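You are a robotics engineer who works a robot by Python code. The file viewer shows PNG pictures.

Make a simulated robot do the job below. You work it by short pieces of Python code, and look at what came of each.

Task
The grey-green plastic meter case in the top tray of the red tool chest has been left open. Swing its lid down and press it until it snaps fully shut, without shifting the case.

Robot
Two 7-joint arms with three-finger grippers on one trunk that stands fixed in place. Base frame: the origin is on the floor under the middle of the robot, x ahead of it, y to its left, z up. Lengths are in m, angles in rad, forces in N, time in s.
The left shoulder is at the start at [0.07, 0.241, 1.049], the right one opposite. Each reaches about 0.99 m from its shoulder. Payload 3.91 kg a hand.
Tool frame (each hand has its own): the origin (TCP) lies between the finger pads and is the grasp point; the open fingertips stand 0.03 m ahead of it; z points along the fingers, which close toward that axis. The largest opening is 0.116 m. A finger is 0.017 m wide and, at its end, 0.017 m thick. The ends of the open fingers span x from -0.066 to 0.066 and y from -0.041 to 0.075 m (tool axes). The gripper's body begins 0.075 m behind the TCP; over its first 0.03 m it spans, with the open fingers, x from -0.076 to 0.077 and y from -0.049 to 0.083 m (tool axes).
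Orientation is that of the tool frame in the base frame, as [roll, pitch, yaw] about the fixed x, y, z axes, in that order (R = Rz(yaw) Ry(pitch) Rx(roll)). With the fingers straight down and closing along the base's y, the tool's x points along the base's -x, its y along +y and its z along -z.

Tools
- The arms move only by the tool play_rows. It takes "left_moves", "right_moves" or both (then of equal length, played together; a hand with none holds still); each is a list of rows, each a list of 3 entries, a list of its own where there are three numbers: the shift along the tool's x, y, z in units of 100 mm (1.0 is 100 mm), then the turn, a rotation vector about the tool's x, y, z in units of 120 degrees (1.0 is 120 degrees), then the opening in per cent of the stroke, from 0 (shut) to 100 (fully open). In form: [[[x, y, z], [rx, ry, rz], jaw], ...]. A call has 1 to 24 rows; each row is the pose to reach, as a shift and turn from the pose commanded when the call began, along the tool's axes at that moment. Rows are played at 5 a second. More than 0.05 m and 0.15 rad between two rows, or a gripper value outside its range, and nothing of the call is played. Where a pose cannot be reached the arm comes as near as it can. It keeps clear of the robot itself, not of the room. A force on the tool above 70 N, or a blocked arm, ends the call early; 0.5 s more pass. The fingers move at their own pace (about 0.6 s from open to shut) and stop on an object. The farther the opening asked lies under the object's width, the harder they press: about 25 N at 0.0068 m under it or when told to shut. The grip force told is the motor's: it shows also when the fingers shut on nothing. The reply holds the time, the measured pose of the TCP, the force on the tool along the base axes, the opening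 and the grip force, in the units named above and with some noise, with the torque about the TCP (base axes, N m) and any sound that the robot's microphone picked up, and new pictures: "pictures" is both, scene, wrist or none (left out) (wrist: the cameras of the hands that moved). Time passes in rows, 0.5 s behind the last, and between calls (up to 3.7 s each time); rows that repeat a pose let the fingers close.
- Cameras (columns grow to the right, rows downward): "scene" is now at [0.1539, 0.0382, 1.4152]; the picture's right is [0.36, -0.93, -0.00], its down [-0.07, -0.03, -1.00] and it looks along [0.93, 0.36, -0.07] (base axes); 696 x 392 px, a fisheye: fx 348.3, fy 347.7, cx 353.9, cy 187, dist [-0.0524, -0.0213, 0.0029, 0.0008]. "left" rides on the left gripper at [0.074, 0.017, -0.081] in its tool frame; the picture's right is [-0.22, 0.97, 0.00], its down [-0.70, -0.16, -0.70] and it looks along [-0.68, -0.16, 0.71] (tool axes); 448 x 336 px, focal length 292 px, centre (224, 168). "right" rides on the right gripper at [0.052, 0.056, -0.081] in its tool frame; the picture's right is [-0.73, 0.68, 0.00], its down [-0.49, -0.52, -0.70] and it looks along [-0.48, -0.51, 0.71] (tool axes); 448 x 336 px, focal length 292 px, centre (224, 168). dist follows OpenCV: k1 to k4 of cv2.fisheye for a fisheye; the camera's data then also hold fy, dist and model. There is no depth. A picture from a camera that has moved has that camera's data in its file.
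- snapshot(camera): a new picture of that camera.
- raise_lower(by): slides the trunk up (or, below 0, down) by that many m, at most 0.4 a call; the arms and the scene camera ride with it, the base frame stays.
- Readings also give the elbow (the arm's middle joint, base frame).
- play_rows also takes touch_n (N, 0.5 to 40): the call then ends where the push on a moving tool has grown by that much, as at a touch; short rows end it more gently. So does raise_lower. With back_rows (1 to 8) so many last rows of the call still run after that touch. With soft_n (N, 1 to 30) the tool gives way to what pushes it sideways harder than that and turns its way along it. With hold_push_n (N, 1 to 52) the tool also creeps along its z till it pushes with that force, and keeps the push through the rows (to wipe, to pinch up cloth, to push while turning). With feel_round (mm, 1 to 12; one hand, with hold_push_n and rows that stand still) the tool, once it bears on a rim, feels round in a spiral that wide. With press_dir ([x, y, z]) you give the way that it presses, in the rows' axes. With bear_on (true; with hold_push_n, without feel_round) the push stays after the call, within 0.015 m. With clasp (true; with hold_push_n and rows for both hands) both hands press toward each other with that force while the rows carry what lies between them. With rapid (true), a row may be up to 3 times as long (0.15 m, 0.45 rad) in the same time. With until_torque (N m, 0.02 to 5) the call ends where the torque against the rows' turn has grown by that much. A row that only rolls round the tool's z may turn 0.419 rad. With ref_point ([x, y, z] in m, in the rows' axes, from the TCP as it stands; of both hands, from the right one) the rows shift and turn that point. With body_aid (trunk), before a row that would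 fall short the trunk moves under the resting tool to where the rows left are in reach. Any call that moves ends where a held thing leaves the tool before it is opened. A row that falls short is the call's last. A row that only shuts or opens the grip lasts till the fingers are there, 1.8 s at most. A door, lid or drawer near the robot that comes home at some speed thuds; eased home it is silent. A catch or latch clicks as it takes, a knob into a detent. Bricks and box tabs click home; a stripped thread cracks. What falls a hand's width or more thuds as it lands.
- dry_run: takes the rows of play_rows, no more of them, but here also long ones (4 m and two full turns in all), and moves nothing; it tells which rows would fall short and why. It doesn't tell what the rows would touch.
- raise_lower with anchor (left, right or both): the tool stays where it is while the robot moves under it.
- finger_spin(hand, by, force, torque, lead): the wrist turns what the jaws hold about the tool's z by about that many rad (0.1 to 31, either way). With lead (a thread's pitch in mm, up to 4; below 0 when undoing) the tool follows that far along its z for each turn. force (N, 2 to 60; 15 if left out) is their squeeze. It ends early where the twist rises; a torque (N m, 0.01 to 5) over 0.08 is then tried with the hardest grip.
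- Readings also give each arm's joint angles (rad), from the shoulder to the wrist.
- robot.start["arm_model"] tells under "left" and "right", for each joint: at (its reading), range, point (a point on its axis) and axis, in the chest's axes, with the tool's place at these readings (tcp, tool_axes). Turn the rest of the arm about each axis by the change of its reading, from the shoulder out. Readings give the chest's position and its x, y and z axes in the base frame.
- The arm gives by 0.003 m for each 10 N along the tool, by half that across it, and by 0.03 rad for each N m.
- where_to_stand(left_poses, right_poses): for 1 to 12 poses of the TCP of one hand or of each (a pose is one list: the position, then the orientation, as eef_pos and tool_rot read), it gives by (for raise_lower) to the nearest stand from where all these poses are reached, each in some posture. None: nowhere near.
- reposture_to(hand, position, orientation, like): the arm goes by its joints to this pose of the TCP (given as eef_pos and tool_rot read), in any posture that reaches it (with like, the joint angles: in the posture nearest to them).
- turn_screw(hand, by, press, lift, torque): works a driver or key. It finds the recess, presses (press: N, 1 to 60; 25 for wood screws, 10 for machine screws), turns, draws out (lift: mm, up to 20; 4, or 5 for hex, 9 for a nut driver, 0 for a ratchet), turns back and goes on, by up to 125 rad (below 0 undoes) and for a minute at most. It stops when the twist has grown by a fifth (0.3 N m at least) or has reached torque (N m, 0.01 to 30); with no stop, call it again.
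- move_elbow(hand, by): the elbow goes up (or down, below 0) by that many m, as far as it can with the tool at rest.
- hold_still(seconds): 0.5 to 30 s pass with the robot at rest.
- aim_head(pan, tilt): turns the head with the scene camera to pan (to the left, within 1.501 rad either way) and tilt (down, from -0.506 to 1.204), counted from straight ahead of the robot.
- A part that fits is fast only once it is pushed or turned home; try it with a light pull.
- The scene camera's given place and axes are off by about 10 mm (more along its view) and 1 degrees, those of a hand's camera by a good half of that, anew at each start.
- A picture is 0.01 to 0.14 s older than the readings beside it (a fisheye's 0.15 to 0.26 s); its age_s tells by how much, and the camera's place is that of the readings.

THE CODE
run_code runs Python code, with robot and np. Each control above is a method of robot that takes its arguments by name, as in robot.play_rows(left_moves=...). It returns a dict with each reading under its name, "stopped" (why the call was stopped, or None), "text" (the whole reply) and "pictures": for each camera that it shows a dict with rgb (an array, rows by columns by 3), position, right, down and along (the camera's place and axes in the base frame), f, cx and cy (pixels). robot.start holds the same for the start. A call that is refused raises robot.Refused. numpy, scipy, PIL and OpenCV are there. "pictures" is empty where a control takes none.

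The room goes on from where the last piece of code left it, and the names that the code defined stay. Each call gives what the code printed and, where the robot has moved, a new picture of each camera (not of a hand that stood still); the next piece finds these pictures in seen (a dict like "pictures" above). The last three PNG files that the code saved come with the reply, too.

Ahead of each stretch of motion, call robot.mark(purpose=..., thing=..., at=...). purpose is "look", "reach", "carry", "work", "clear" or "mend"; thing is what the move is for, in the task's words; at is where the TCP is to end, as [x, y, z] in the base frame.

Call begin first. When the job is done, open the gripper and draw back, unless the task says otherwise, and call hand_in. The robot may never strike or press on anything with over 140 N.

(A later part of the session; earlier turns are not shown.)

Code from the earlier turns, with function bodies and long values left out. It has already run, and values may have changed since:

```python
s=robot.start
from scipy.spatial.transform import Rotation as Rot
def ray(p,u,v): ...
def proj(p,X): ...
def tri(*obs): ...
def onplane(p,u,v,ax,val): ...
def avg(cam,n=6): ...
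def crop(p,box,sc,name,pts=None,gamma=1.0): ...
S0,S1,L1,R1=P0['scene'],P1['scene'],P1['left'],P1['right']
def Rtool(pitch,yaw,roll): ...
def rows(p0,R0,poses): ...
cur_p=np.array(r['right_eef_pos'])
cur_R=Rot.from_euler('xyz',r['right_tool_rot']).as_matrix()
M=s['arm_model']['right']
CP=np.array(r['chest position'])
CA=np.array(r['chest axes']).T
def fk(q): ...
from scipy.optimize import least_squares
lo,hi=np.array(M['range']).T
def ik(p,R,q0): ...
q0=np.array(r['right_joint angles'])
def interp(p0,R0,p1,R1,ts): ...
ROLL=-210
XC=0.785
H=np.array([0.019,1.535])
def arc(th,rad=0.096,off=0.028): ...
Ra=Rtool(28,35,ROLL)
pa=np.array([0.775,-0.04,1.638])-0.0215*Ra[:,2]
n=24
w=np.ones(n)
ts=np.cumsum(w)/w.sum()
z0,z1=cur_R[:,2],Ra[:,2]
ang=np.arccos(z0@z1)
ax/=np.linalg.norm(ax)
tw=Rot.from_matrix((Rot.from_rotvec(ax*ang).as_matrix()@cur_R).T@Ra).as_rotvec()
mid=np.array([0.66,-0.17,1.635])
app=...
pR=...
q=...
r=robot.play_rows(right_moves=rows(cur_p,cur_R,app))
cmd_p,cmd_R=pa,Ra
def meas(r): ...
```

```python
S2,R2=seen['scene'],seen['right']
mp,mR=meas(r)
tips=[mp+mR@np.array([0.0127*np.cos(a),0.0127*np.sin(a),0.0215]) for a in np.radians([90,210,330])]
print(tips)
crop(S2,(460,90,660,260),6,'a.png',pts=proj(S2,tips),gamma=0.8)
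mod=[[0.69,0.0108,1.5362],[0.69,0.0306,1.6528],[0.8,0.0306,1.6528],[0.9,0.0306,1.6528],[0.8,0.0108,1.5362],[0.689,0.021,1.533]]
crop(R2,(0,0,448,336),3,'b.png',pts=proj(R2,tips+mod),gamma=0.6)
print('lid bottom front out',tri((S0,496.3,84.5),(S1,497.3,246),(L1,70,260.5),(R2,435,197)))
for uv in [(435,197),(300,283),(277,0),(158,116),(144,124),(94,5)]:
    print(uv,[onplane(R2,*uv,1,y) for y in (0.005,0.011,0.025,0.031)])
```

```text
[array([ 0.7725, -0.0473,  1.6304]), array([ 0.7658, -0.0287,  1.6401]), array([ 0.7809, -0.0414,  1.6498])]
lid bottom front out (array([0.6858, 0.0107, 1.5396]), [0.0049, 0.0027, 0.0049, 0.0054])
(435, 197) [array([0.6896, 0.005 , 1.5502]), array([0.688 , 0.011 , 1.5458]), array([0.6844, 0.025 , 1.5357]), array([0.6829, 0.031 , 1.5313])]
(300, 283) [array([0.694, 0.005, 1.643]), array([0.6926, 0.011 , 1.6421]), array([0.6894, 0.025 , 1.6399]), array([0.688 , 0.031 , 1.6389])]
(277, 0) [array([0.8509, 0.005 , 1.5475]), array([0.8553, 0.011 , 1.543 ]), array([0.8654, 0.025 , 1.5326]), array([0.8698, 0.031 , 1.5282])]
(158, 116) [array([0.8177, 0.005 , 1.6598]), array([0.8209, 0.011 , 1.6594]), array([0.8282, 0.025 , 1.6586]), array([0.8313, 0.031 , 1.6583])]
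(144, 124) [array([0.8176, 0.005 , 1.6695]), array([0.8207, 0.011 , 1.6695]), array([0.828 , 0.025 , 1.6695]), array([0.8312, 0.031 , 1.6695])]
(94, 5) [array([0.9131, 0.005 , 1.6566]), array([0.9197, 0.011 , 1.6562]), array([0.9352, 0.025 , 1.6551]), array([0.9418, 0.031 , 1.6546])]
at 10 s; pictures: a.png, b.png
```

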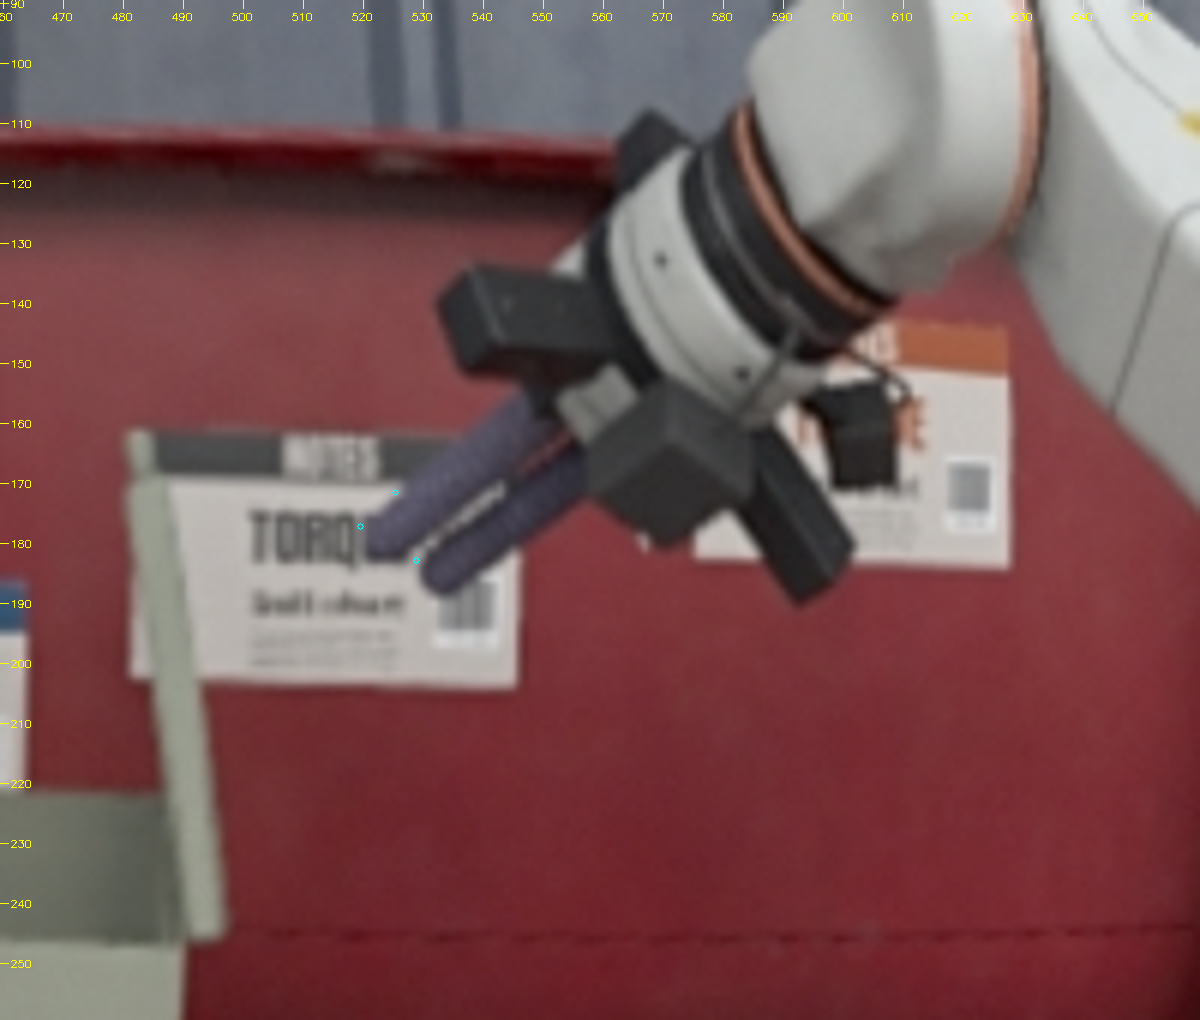

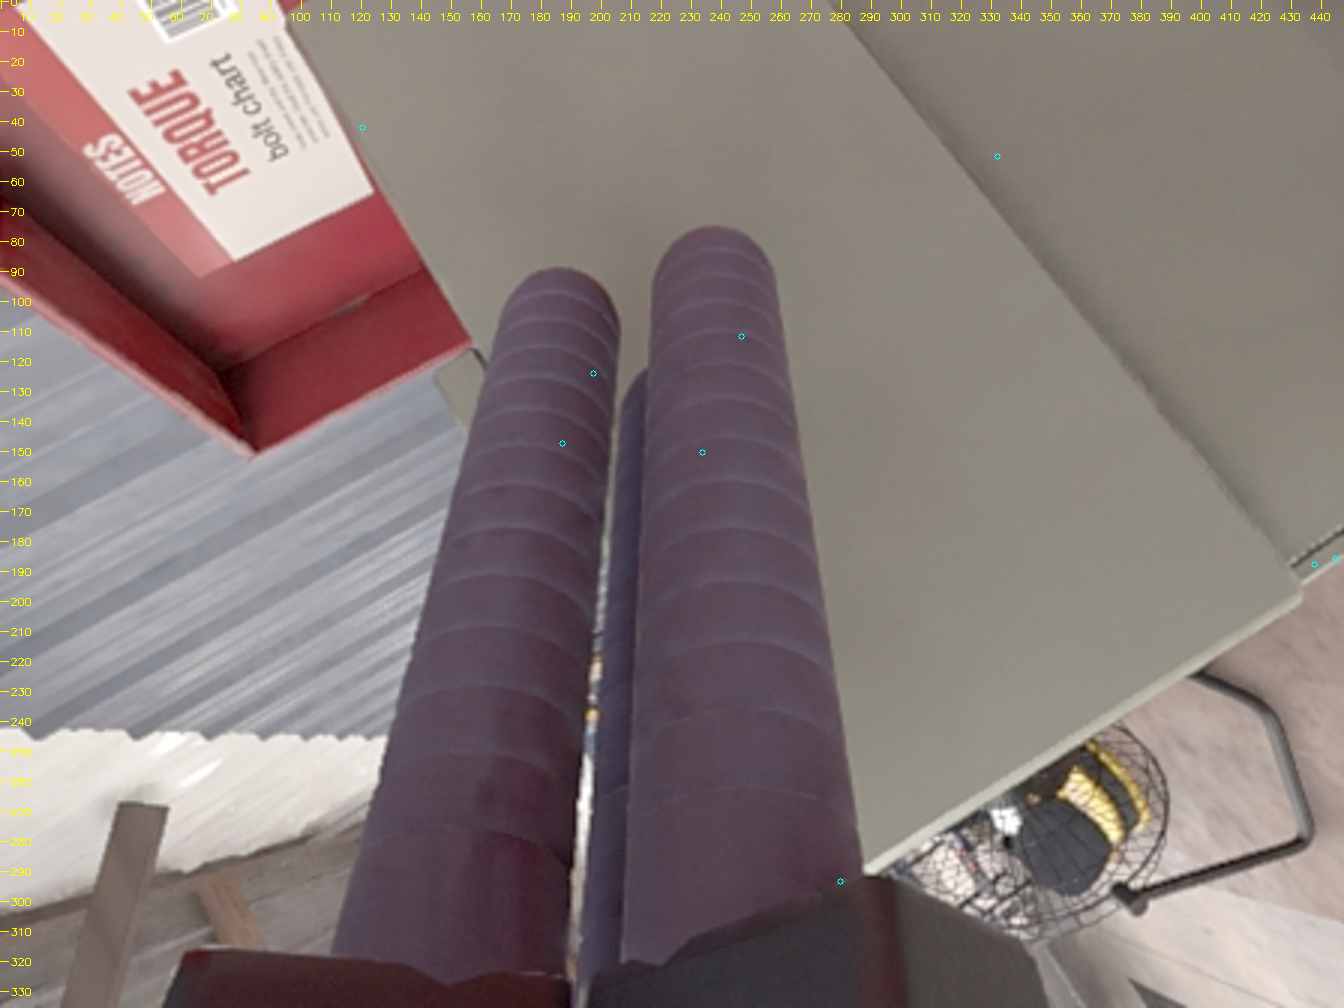

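```python
H=np.array([0.021,1.538]);XC=0.785
def A(th):return arc(th,rad=0.094,off=0.031)
pA,RA=A(86)
seq=[(p,R,0) for p,R in interp(cmd_p,cmd_R,pA,RA,[1/3,2/3,1])]+[(*A(t),0) for t in (80,74,68,62,56,50)]
for x in seq:print(x[0])
robot.mark(purpose="work",thing="meter case lid",at=[float(x) for x in A(0)[0]])
r=robot.play_rows(right_moves=rows(cmd_p,cmd_R,seq),touch_n=4)
print(r['text'],r['stopped'])
if not r['stopped']: cmd_p,cmd_R=seq[-1][:2]
L=robot.snapshot(camera='left')['pictures']['left']
crop(L,(30,160,270,336),4,'b.png',gamma=0.8)
```

```text
[ 0.7628 -0.0387  1.6467]
[ 0.7661 -0.0265  1.6454]
[ 0.7694 -0.0143  1.644 ]
[ 0.7695 -0.0039  1.6463]
[0.7695 0.0066 1.6475]
[0.7696 0.0172 1.6476]
[0.7696 0.0277 1.6467]
[0.7697 0.038  1.6447]
[0.7697 0.0481 1.6416]
time_s: 15.3
left_eef_pos: [0.4859, 0.2414, 1.6335]
left_tool_rot: [-3.139, 0.0, 3.14]
left_force: [0.0, -0.1, 0.6]
left_torque: [-0.02, -0.03, -0.02]
left_width: 0.1159
left_gripper_force: 0.0
left_joint angles: [2.972, 0.267, 0.489, 1.026, 0.92, -2.843, 1.567]
left_elbow: [0.16, 0.3236, 1.6504]
right_eef_pos: [0.7663, 0.0493, 1.6448]
right_tool_rot: [-2.211, -0.43, -0.703]
right_force: [-0.1, -0.3, -0.4]
right_torque: [0.02, -0.03, -0.01]
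right_width: 0.0083
right_gripper_force: 24.5
right_joint angles: [2.26, 0.119, 1.665, 0.74, 1.374, 1.403, 0.836]
right_elbow: [0.3566, -0.2505, 1.5383]
right joints allow a turn about the tool's z of: [2.094, -3.84]
trunk travel left (down, up): [-0.836, 0.004]
chest position: [0.0039, 0.0008, 1.2987]
chest axes: [[1.0, 0.0, -0.0038], [0.0, 1.0, -0.0007], [0.0038, 0.0007, 1.0]]
head pan, tilt: [0.372, 0.072]
heard: click None
at 16 s; pictures: scene, right, b.png
```

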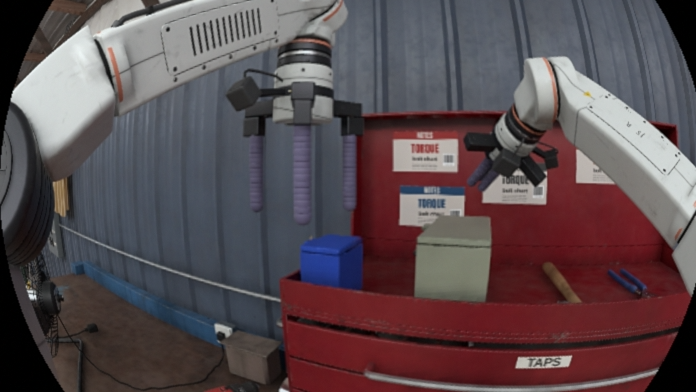

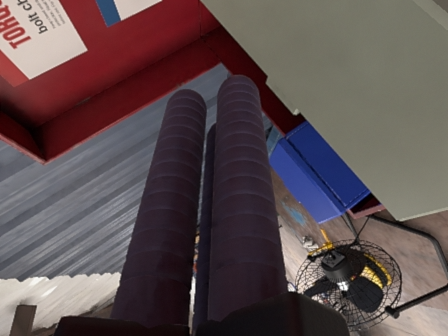

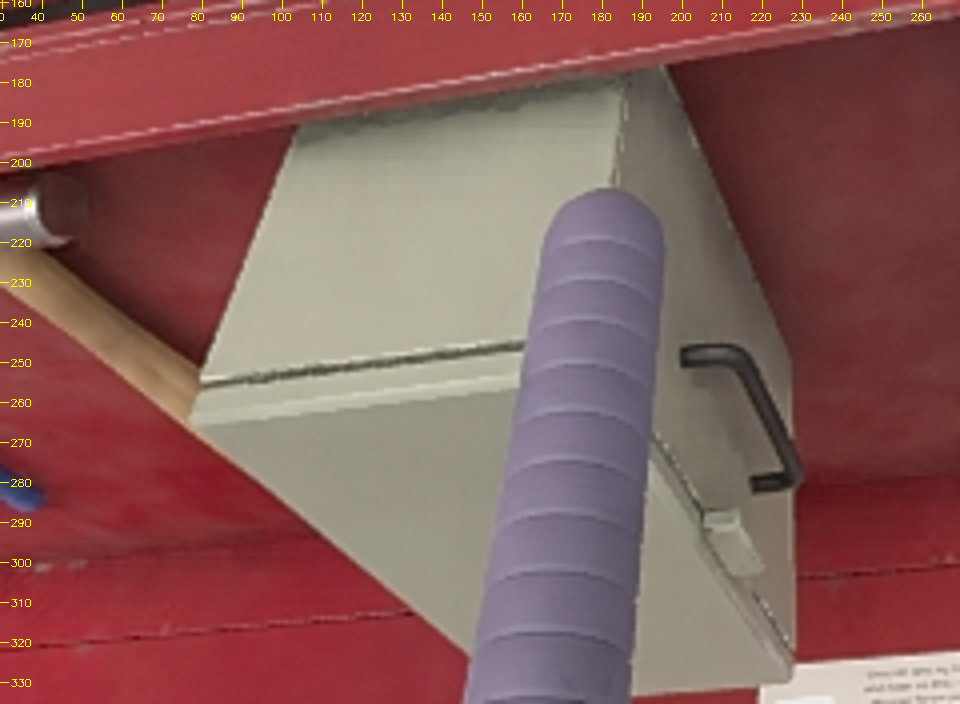

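```python
S3,R3,L3=avg('scene',4),seen['right'],L
crop(S3,(400,205,510,310),9,'a.png',gamma=0.8)
crop(R3,(180,0,448,250),4,'b.png',gamma=0.7)
print('lid front-left top',tri((S3,416.5,237.5),(R3,397,221)))
print('tab front',tri((L3,214,290.5),(R3,295,115)),'tab back',tri((L3,221,302),(R3,266,83)))
```

```text
lid front-left top (array([0.6868, 0.1428, 1.5475]), [0.0038, 0.0038])
tab front (array([0.7952, 0.1576, 1.5467]), [0.0001, 0.0001]) tab back (array([0.8338, 0.158 , 1.547 ]), [0.0007, 0.0007])
at 19 s; pictures: a.png, b.png
```

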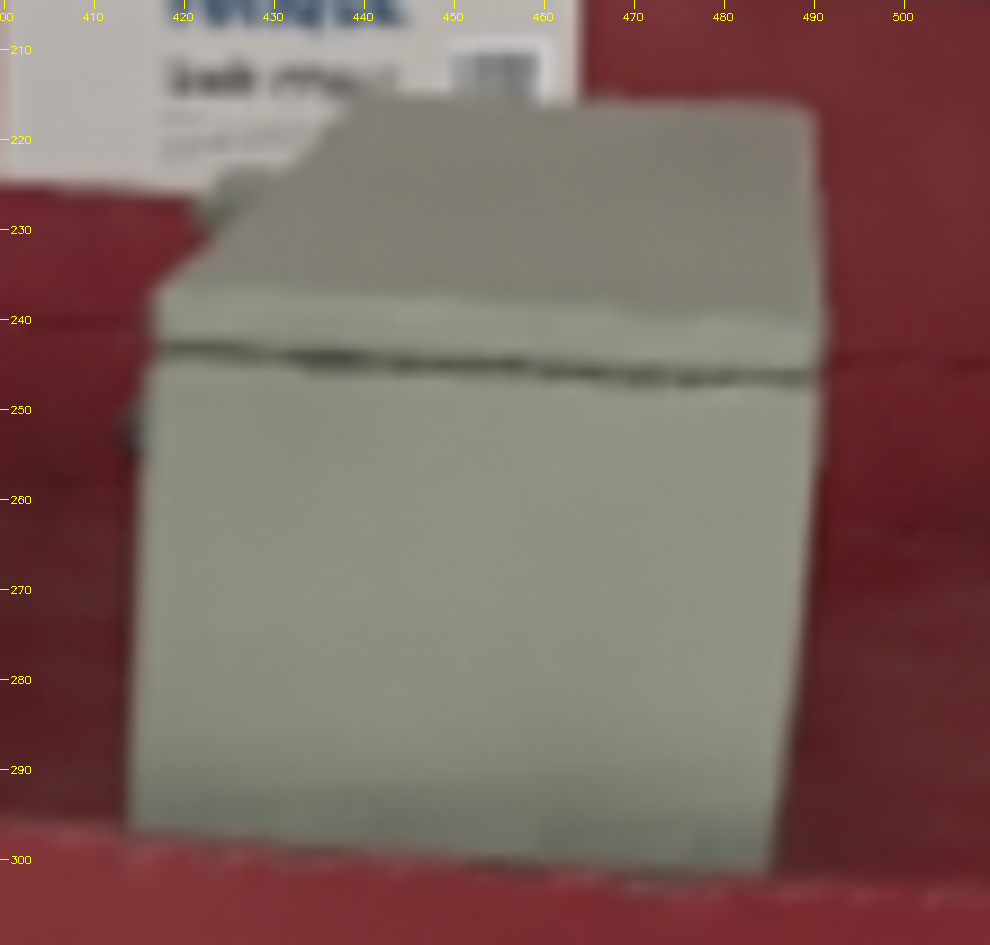

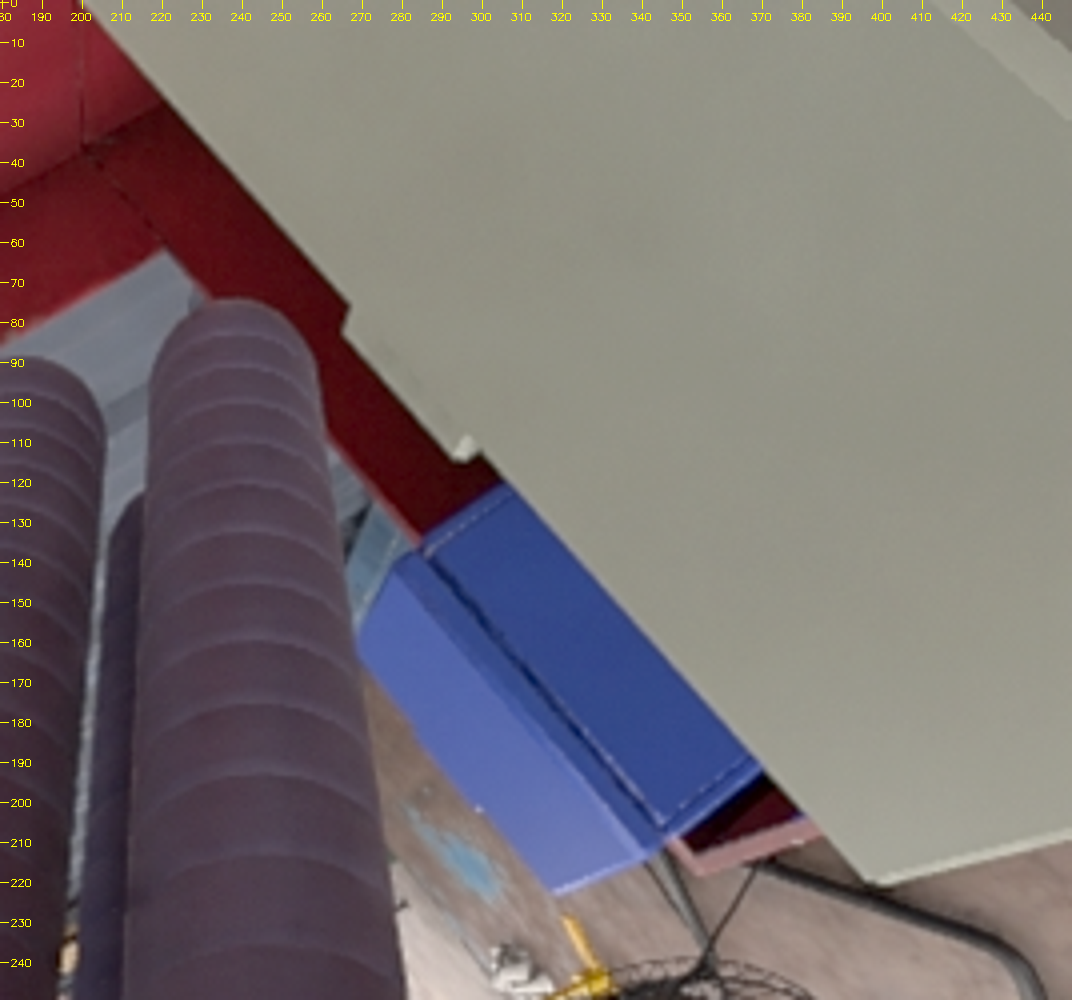

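```python
Rp=Rtool(40,28,ROLL)
pp=np.array([0.79,0.119,1.581])-0.0215*Rp[:,2]
midp=np.array([pp[0],pp[1]-0.008,1.625])
ts=[0.1,0.26,0.44,0.62,0.78,0.91,1.0]
seq=[((1-t)**2*cmd_p+2*t*(1-t)*midp+t*t*pp,R,0) for t,(_,R) in zip(ts,interp(cmd_p,cmd_R,pp,Rp,ts))]
robot.mark(purpose="work",thing="meter case lid",at=[float(x) for x in pp+[0.002,0.001,-0.018]])
r=robot.play_rows(right_moves=rows(cmd_p,cmd_R,seq))
print(r['right_eef_pos'],pp,r['right_force'],r['stopped'])
cmd_p,cmd_R=pp,Rp
dn=np.array([0.1,0.04,-1.0])
if not r['stopped'] and np.linalg.norm(r['right_force'])<4:
    seq=[(pp+dn*0.0015*i,Rp,0) for i in range(1,19)]
    r=robot.play_rows(right_moves=rows(cmd_p,cmd_R,seq),touch_n=10)
    print(r['text'],r['stopped'])
L=robot.snapshot(camera='left')['pictures']['left']
crop(L,(30,160,270,336),4,'b.png',gamma=0.8)
```

```text
[0.7716, 0.1118, 1.5973] [0.7755 0.1113 1.5948] [-0.1, -0.6, 0.7] None
time_s: 26.6
left_eef_pos: [0.4858, 0.2419, 1.6334]
left_tool_rot: [-3.139, 0.0, 3.14]
left_force: [0.1, -0.1, 0.2]
left_torque: [-0.04, 0.02, -0.01]
left_width: 0.1159
left_gripper_force: 0.1
left_joint angles: [2.971, 0.267, 0.489, 1.026, 0.922, -2.843, 1.566]
left_elbow: [0.1588, 0.324, 1.652]
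right_eef_pos: [0.7719, 0.1114, 1.5779]
right_tool_rot: [-2.334, -0.4, -0.732]
right_force: [-0.3, 0.0, 2.1]
right_torque: [-0.02, -0.02, -0.04]
right_width: 0.0089
right_gripper_force: 24.8
right_joint angles: [2.229, -0.037, 1.588, 0.653, 1.33, 1.452, 0.93]
right_elbow: [0.3604, -0.1981, 1.5263]
right joints allow a turn about the tool's z of: [2.094, -3.84]
trunk travel left (down, up): [-0.837, 0.003]
chest position: [0.0036, 0.0012, 1.2986]
chest axes: [[1.0, 0.0001, -0.0035], [-0.0001, 1.0, -0.001], [0.0035, 0.001, 1.0]]
head pan, tilt: [0.372, 0.072]
stopped in row 17 (right hand): the force on the tool changed by as much as was asked; the commanded pose now lies on the row's line, as far along as the tool got stopped in row 17 (right hand): the force on the tool changed by as much as was asked; the commanded pose now lies on the row's line, as far along as the tool got
at 27 s; pictures: scene, right, b.png
```

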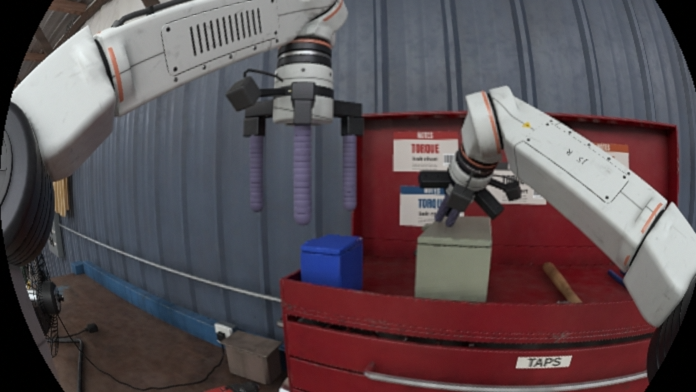

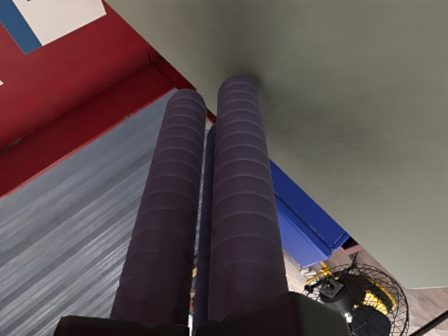

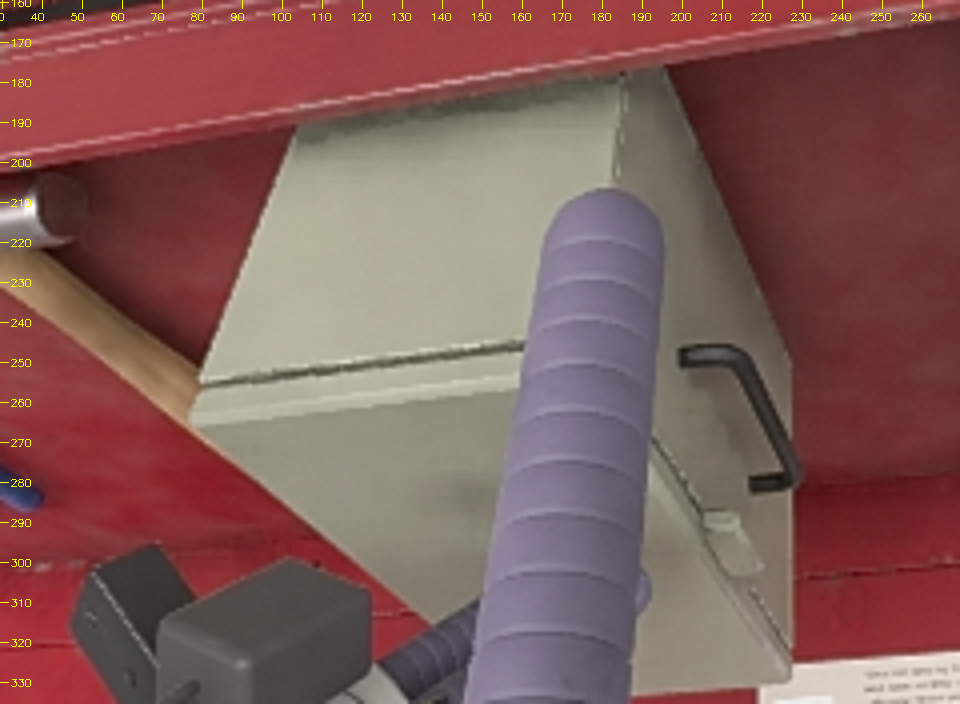

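```python
seq=[(pp+dn*d,Rp,0) for d in (0.0015,0.003,0.0045,0.006,0.0075,0.009,0.010,0.010,0.010)]
r=robot.play_rows(right_moves=rows(pp,Rp,seq),touch_n=38)
print(r['text'],r['stopped'])
L4=robot.snapshot(camera='left')['pictures']['left']
crop(L4,(30,160,270,336),4,'b.png',gamma=0.8)
S4=robot.snapshot(camera='scene')['pictures']['scene']
crop(S4,(400,165,520,310),7,'a.png',gamma=0.8)
```

```text
time_s: 31.4
left_eef_pos: [0.4846, 0.2426, 1.6331]
left_tool_rot: [-3.139, 0.0, 3.14]
left_force: [0.4, 0.0, -0.5]
left_mean force: [0.12, -0.25, 0.05]
left_torque: [-0.04, 0.0, 0.02]
left_width: 0.1159
left_gripper_force: 0.1
left_joint angles: [2.969, 0.265, 0.49, 1.025, 0.918, -2.841, 1.566]
left_elbow: [0.1608, 0.3217, 1.65]
right_eef_pos: [0.7715, 0.1114, 1.5774]
right_tool_rot: [-2.323, -0.41, -0.737]
right_force: [3.9, 3.0, 22.4]
right_mean force: [4.06, 3.79, 22.8]
right_torque: [0.05, -0.36, 0.02]
right_width: 0.0086
right_gripper_force: 25.3
right_joint angles: [2.224, -0.023, 1.588, 0.681, 1.321, 1.433, 0.949]
right_elbow: [0.3612, -0.2017, 1.5249]
right joints allow a turn about the tool's z of: [2.094, -3.84]
trunk travel left (down, up): [-0.837, 0.003]
chest position: [0.0021, 0.0016, 1.2992]
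chest axes: [[1.0, 0.0001, -0.0021], [-0.0001, 1.0, -0.0014], [0.0021, 0.0014, 1.0]]
head pan, tilt: [0.372, 0.072] None
at 33 s; pictures: scene, b.png, a.png
```

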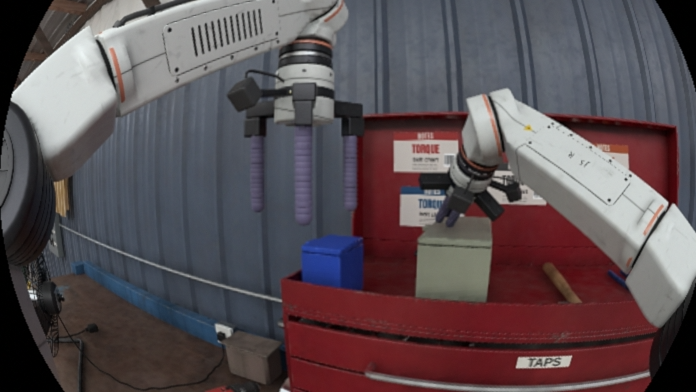

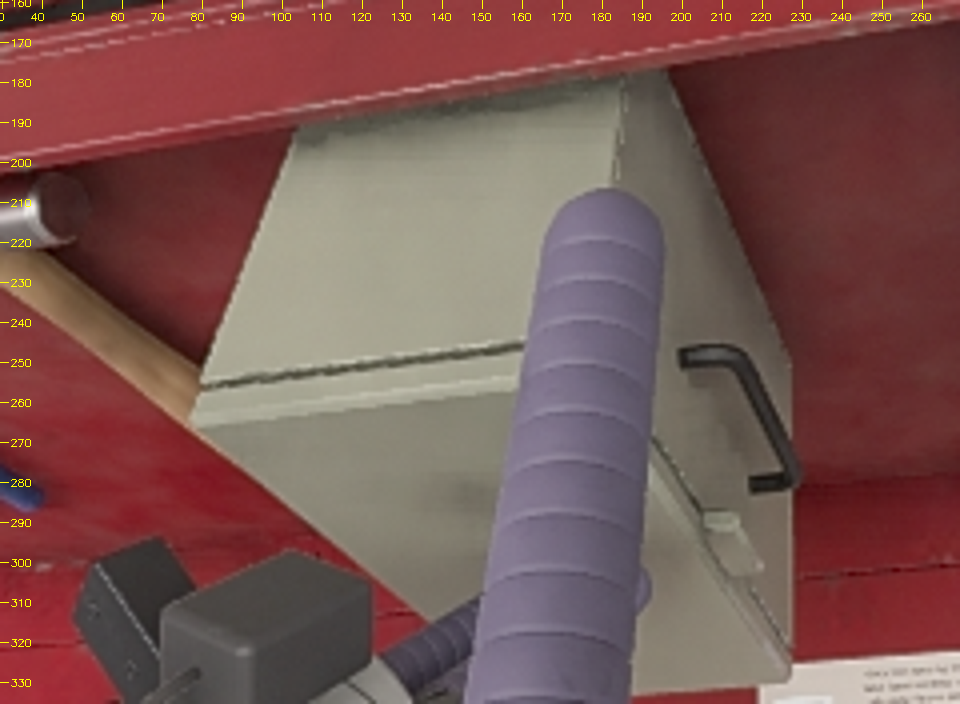

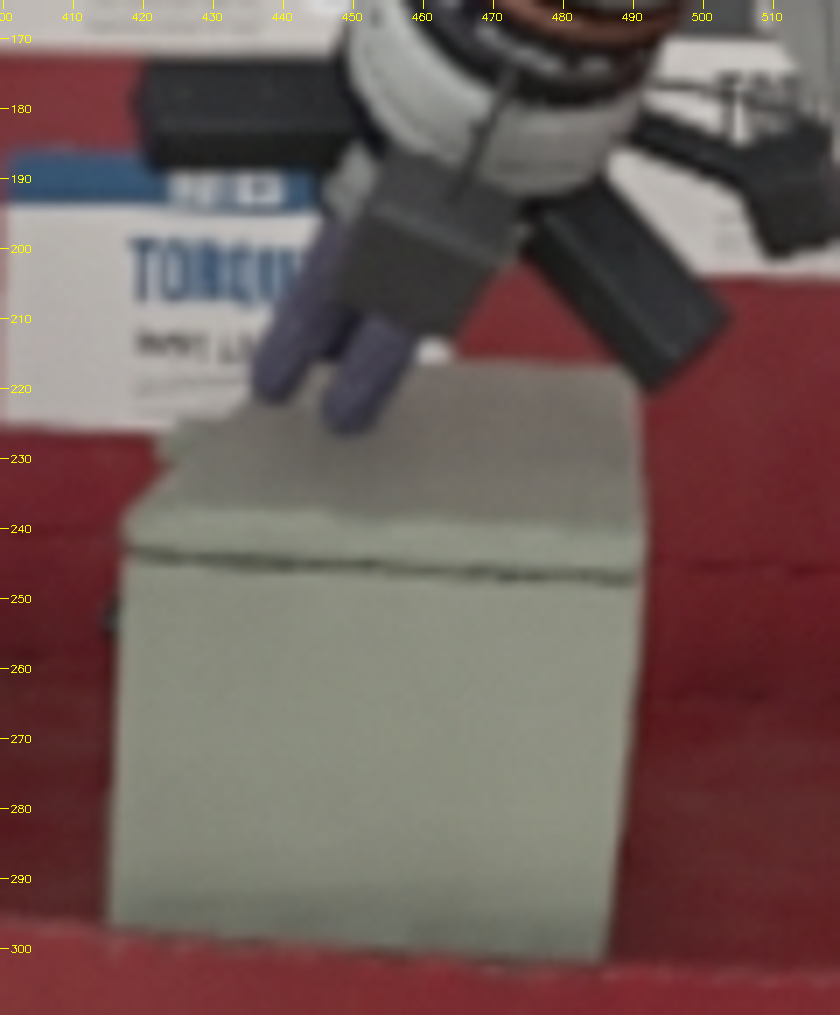

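```python
from scipy.ndimage import map_coordinates
def seam(p,a,b,n=6,h=3):
    g=p['rgb'].astype(float).mean(2);out=[]
    us=np.arange(a[0],b[0]+1)
    for u in us:
        v=a[1]+(b[1]-a[1])*(u-a[0])/(b[0]-a[0]);v0=int(round(v));v0=v0-2+int(np.argmin(g[v0-2:v0+3,u]))
        c=g[v0-h:v0+h+1,u];bg=(c[0]+c[-1])/2;out.append(((bg-c)/bg).sum())
    return np.array([x.mean() for x in np.array_split(np.array(out),n)])
for nm,p in (('before',L3),('touch',L),('press',L4)):print(nm,'left cam hinge->free',seam(p,(84,255),(158,245.7)))
for nm,p in (('before',S3),('press',S4),('press',seen['scene'])):print(nm,'scene free->hinge',seam(p,(421,243.5),(487,247)))
```

```text
before left cam hinge->free [1.0481 1.3389 1.0512 1.0926 1.0791 1.1632]
touch left cam hinge->free [1.0158 1.2843 1.0234 1.0715 0.9831 1.0996]
press left cam hinge->free [1.1379 1.1508 1.0865 1.0941 1.1082 1.1777]
before scene free->hinge [0.97   1.2315 1.0433 1.0123 1.0055 0.7764]
press scene free->hinge [0.9858 1.1458 0.9429 0.8095 1.0171 0.8847]
press scene free->hinge [0.9945 1.1408 0.9468 0.7981 1.038  0.9066]
at 33 s; pictures: none, as the robot has not moved
```

```python
c0=pp+dn*0.0295
end=np.array([0.60,-0.06,1.67]);m=c0+np.array([-0.012,-0.006,0.10])
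ts=[0.05,0.13,0.23,0.34,0.45,0.56,0.66,0.76,0.85,0.92,0.97,1.0]
js=[0,0,0,0,25,50,75,100,100,100,100,100]
seq=[((1-t)**2*c0+2*t*(1-t)*m+t*t*end,Rp,j) for t,j in zip(ts,js)]
d=robot.dry_run(right_moves=rows(c0,Rp,seq))['text'];print(d)
if 'every row is in reach' in d:
    robot.mark(purpose="clear",thing="meter case lid",at=[float(x) for x in end])
    r=robot.play_rows(right_moves=rows(c0,Rp,seq))
    print(r['text'],r['stopped'])
    L5=robot.snapshot(camera='left')['pictures']['left'];S5=robot.snapshot(camera='scene')['pictures']['scene']
    crop(L5,(30,160,270,336),5,'b.png',gamma=0.8);crop(S5,(395,150,525,315),7,'a.png',gamma=0.8)
    print(seam(L5,(84,255),(158,245.7)),seam(S5,(421,243.5),(487,247)))
```

```text
every row is in reach
time_s: 37.8
left_eef_pos: [0.486, 0.242, 1.6334]
left_tool_rot: [-3.14, 0.0, 3.14]
left_force: [0.2, 0.0, 1.0]
left_torque: [-0.01, -0.04, 0.01]
left_width: 0.1159
left_gripper_force: 0.0
left_joint angles: [2.969, 0.265, 0.487, 1.023, 0.922, -2.843, 1.566]
left_elbow: [0.1607, 0.3234, 1.6519]
right_eef_pos: [0.5969, -0.0619, 1.6709]
right_tool_rot: [-2.342, -0.394, -0.723]
right_force: [-0.4, 0.0, 1.0]
right_torque: [0.01, 0.01, 0.01]
right_width: 0.1159
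right_gripper_force: 0.1
right_joint angles: [2.491, 0.517, 1.623, 1.306, 1.365, 1.721, 0.981]
right_elbow: [0.2782, -0.3969, 1.5705]
right joints allow a turn about the tool's z of: [2.094, -3.84]
trunk travel left (down, up): [-0.837, 0.003]
chest position: [0.0032, 0.0009, 1.2989]
chest axes: [[1.0, 0.0, -0.003], [0.0, 1.0, 0.0002], [0.003, -0.0002, 1.0]]
head pan, tilt: [0.372, 0.072] None
[1.0267 1.2017 0.9992 1.0744 0.9955 1.212 ] [0.9654 1.164  0.9023 0.9148 0.9825 0.8335]
at 38 s; pictures: scene, right, b.png, a.png
```

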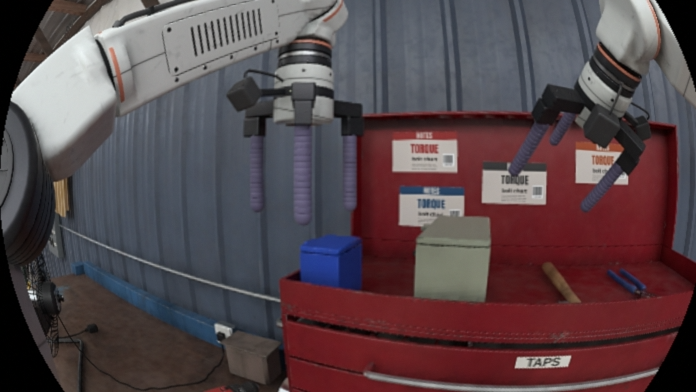

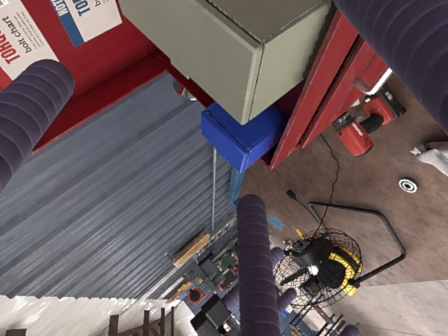

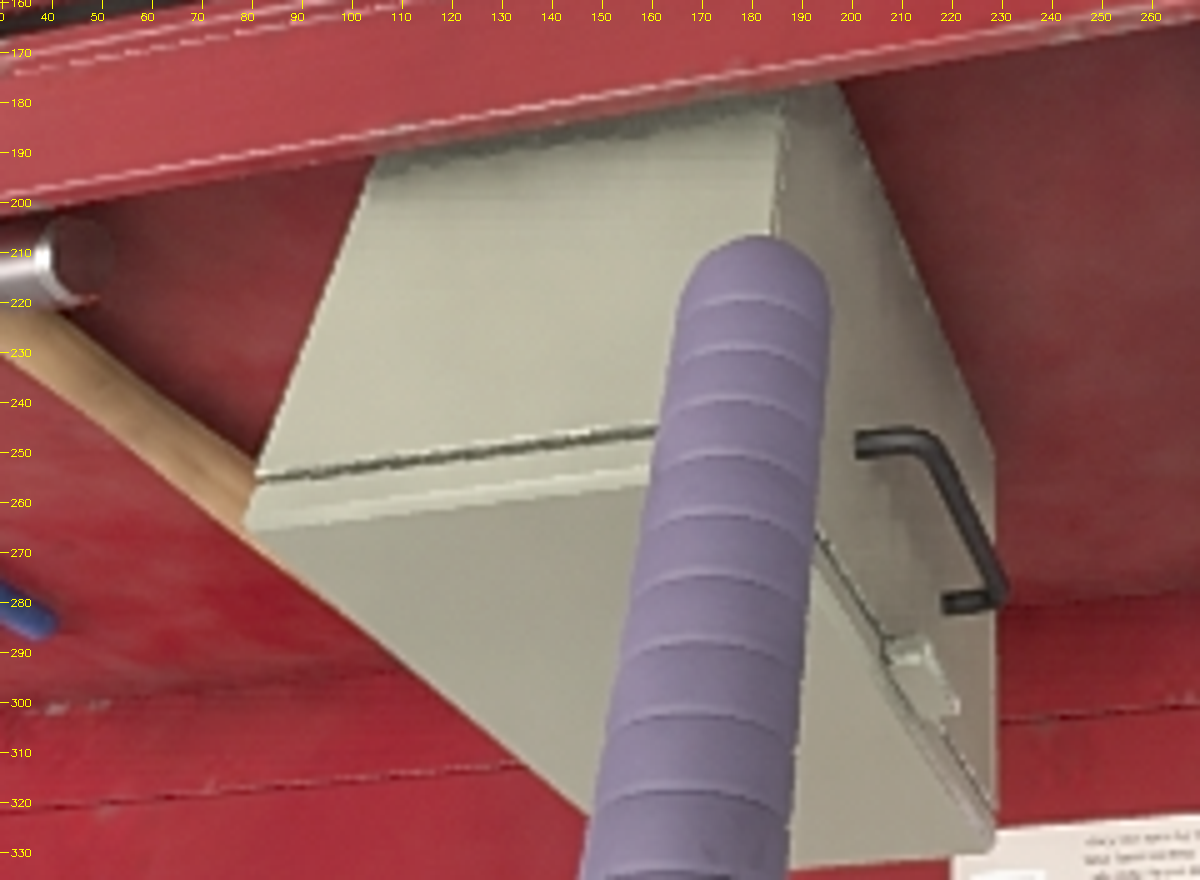

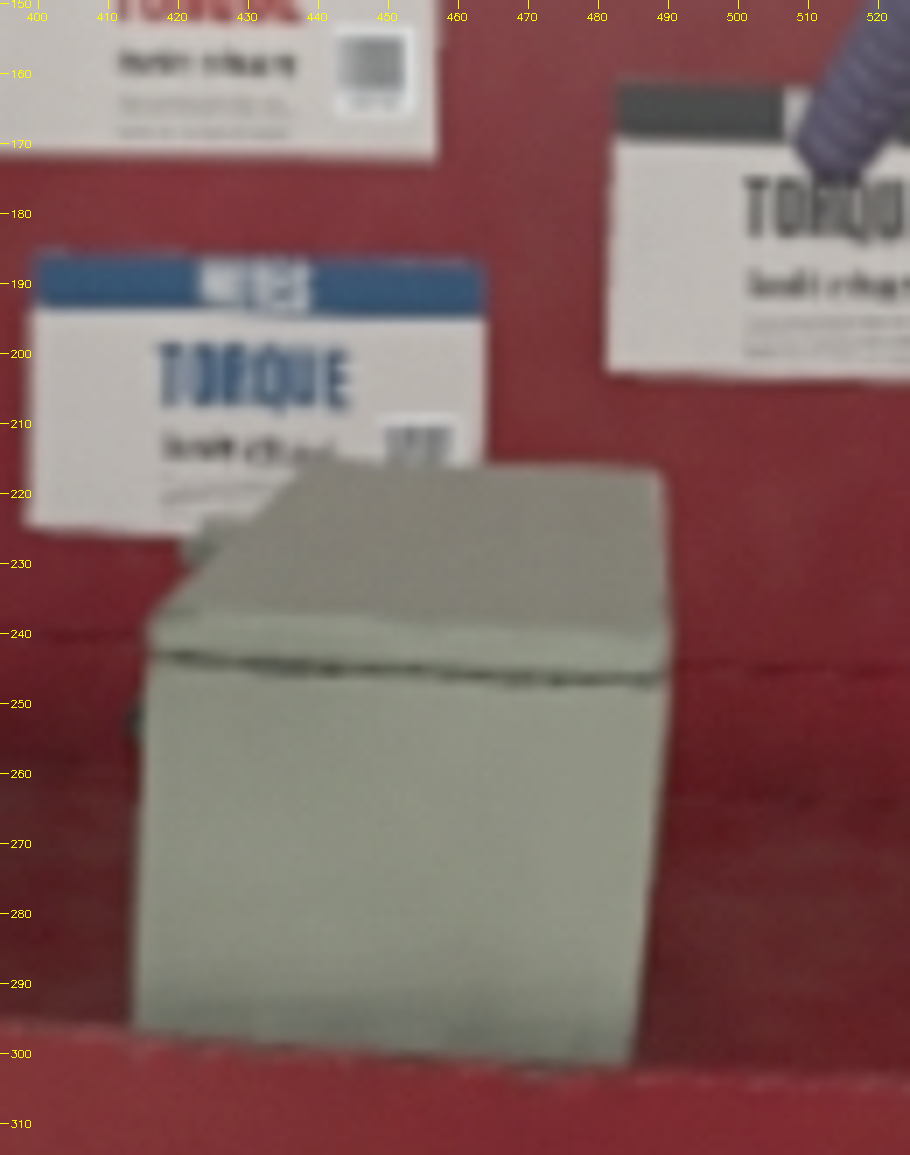

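Request:
hand_in()

```text
Handed in.
```

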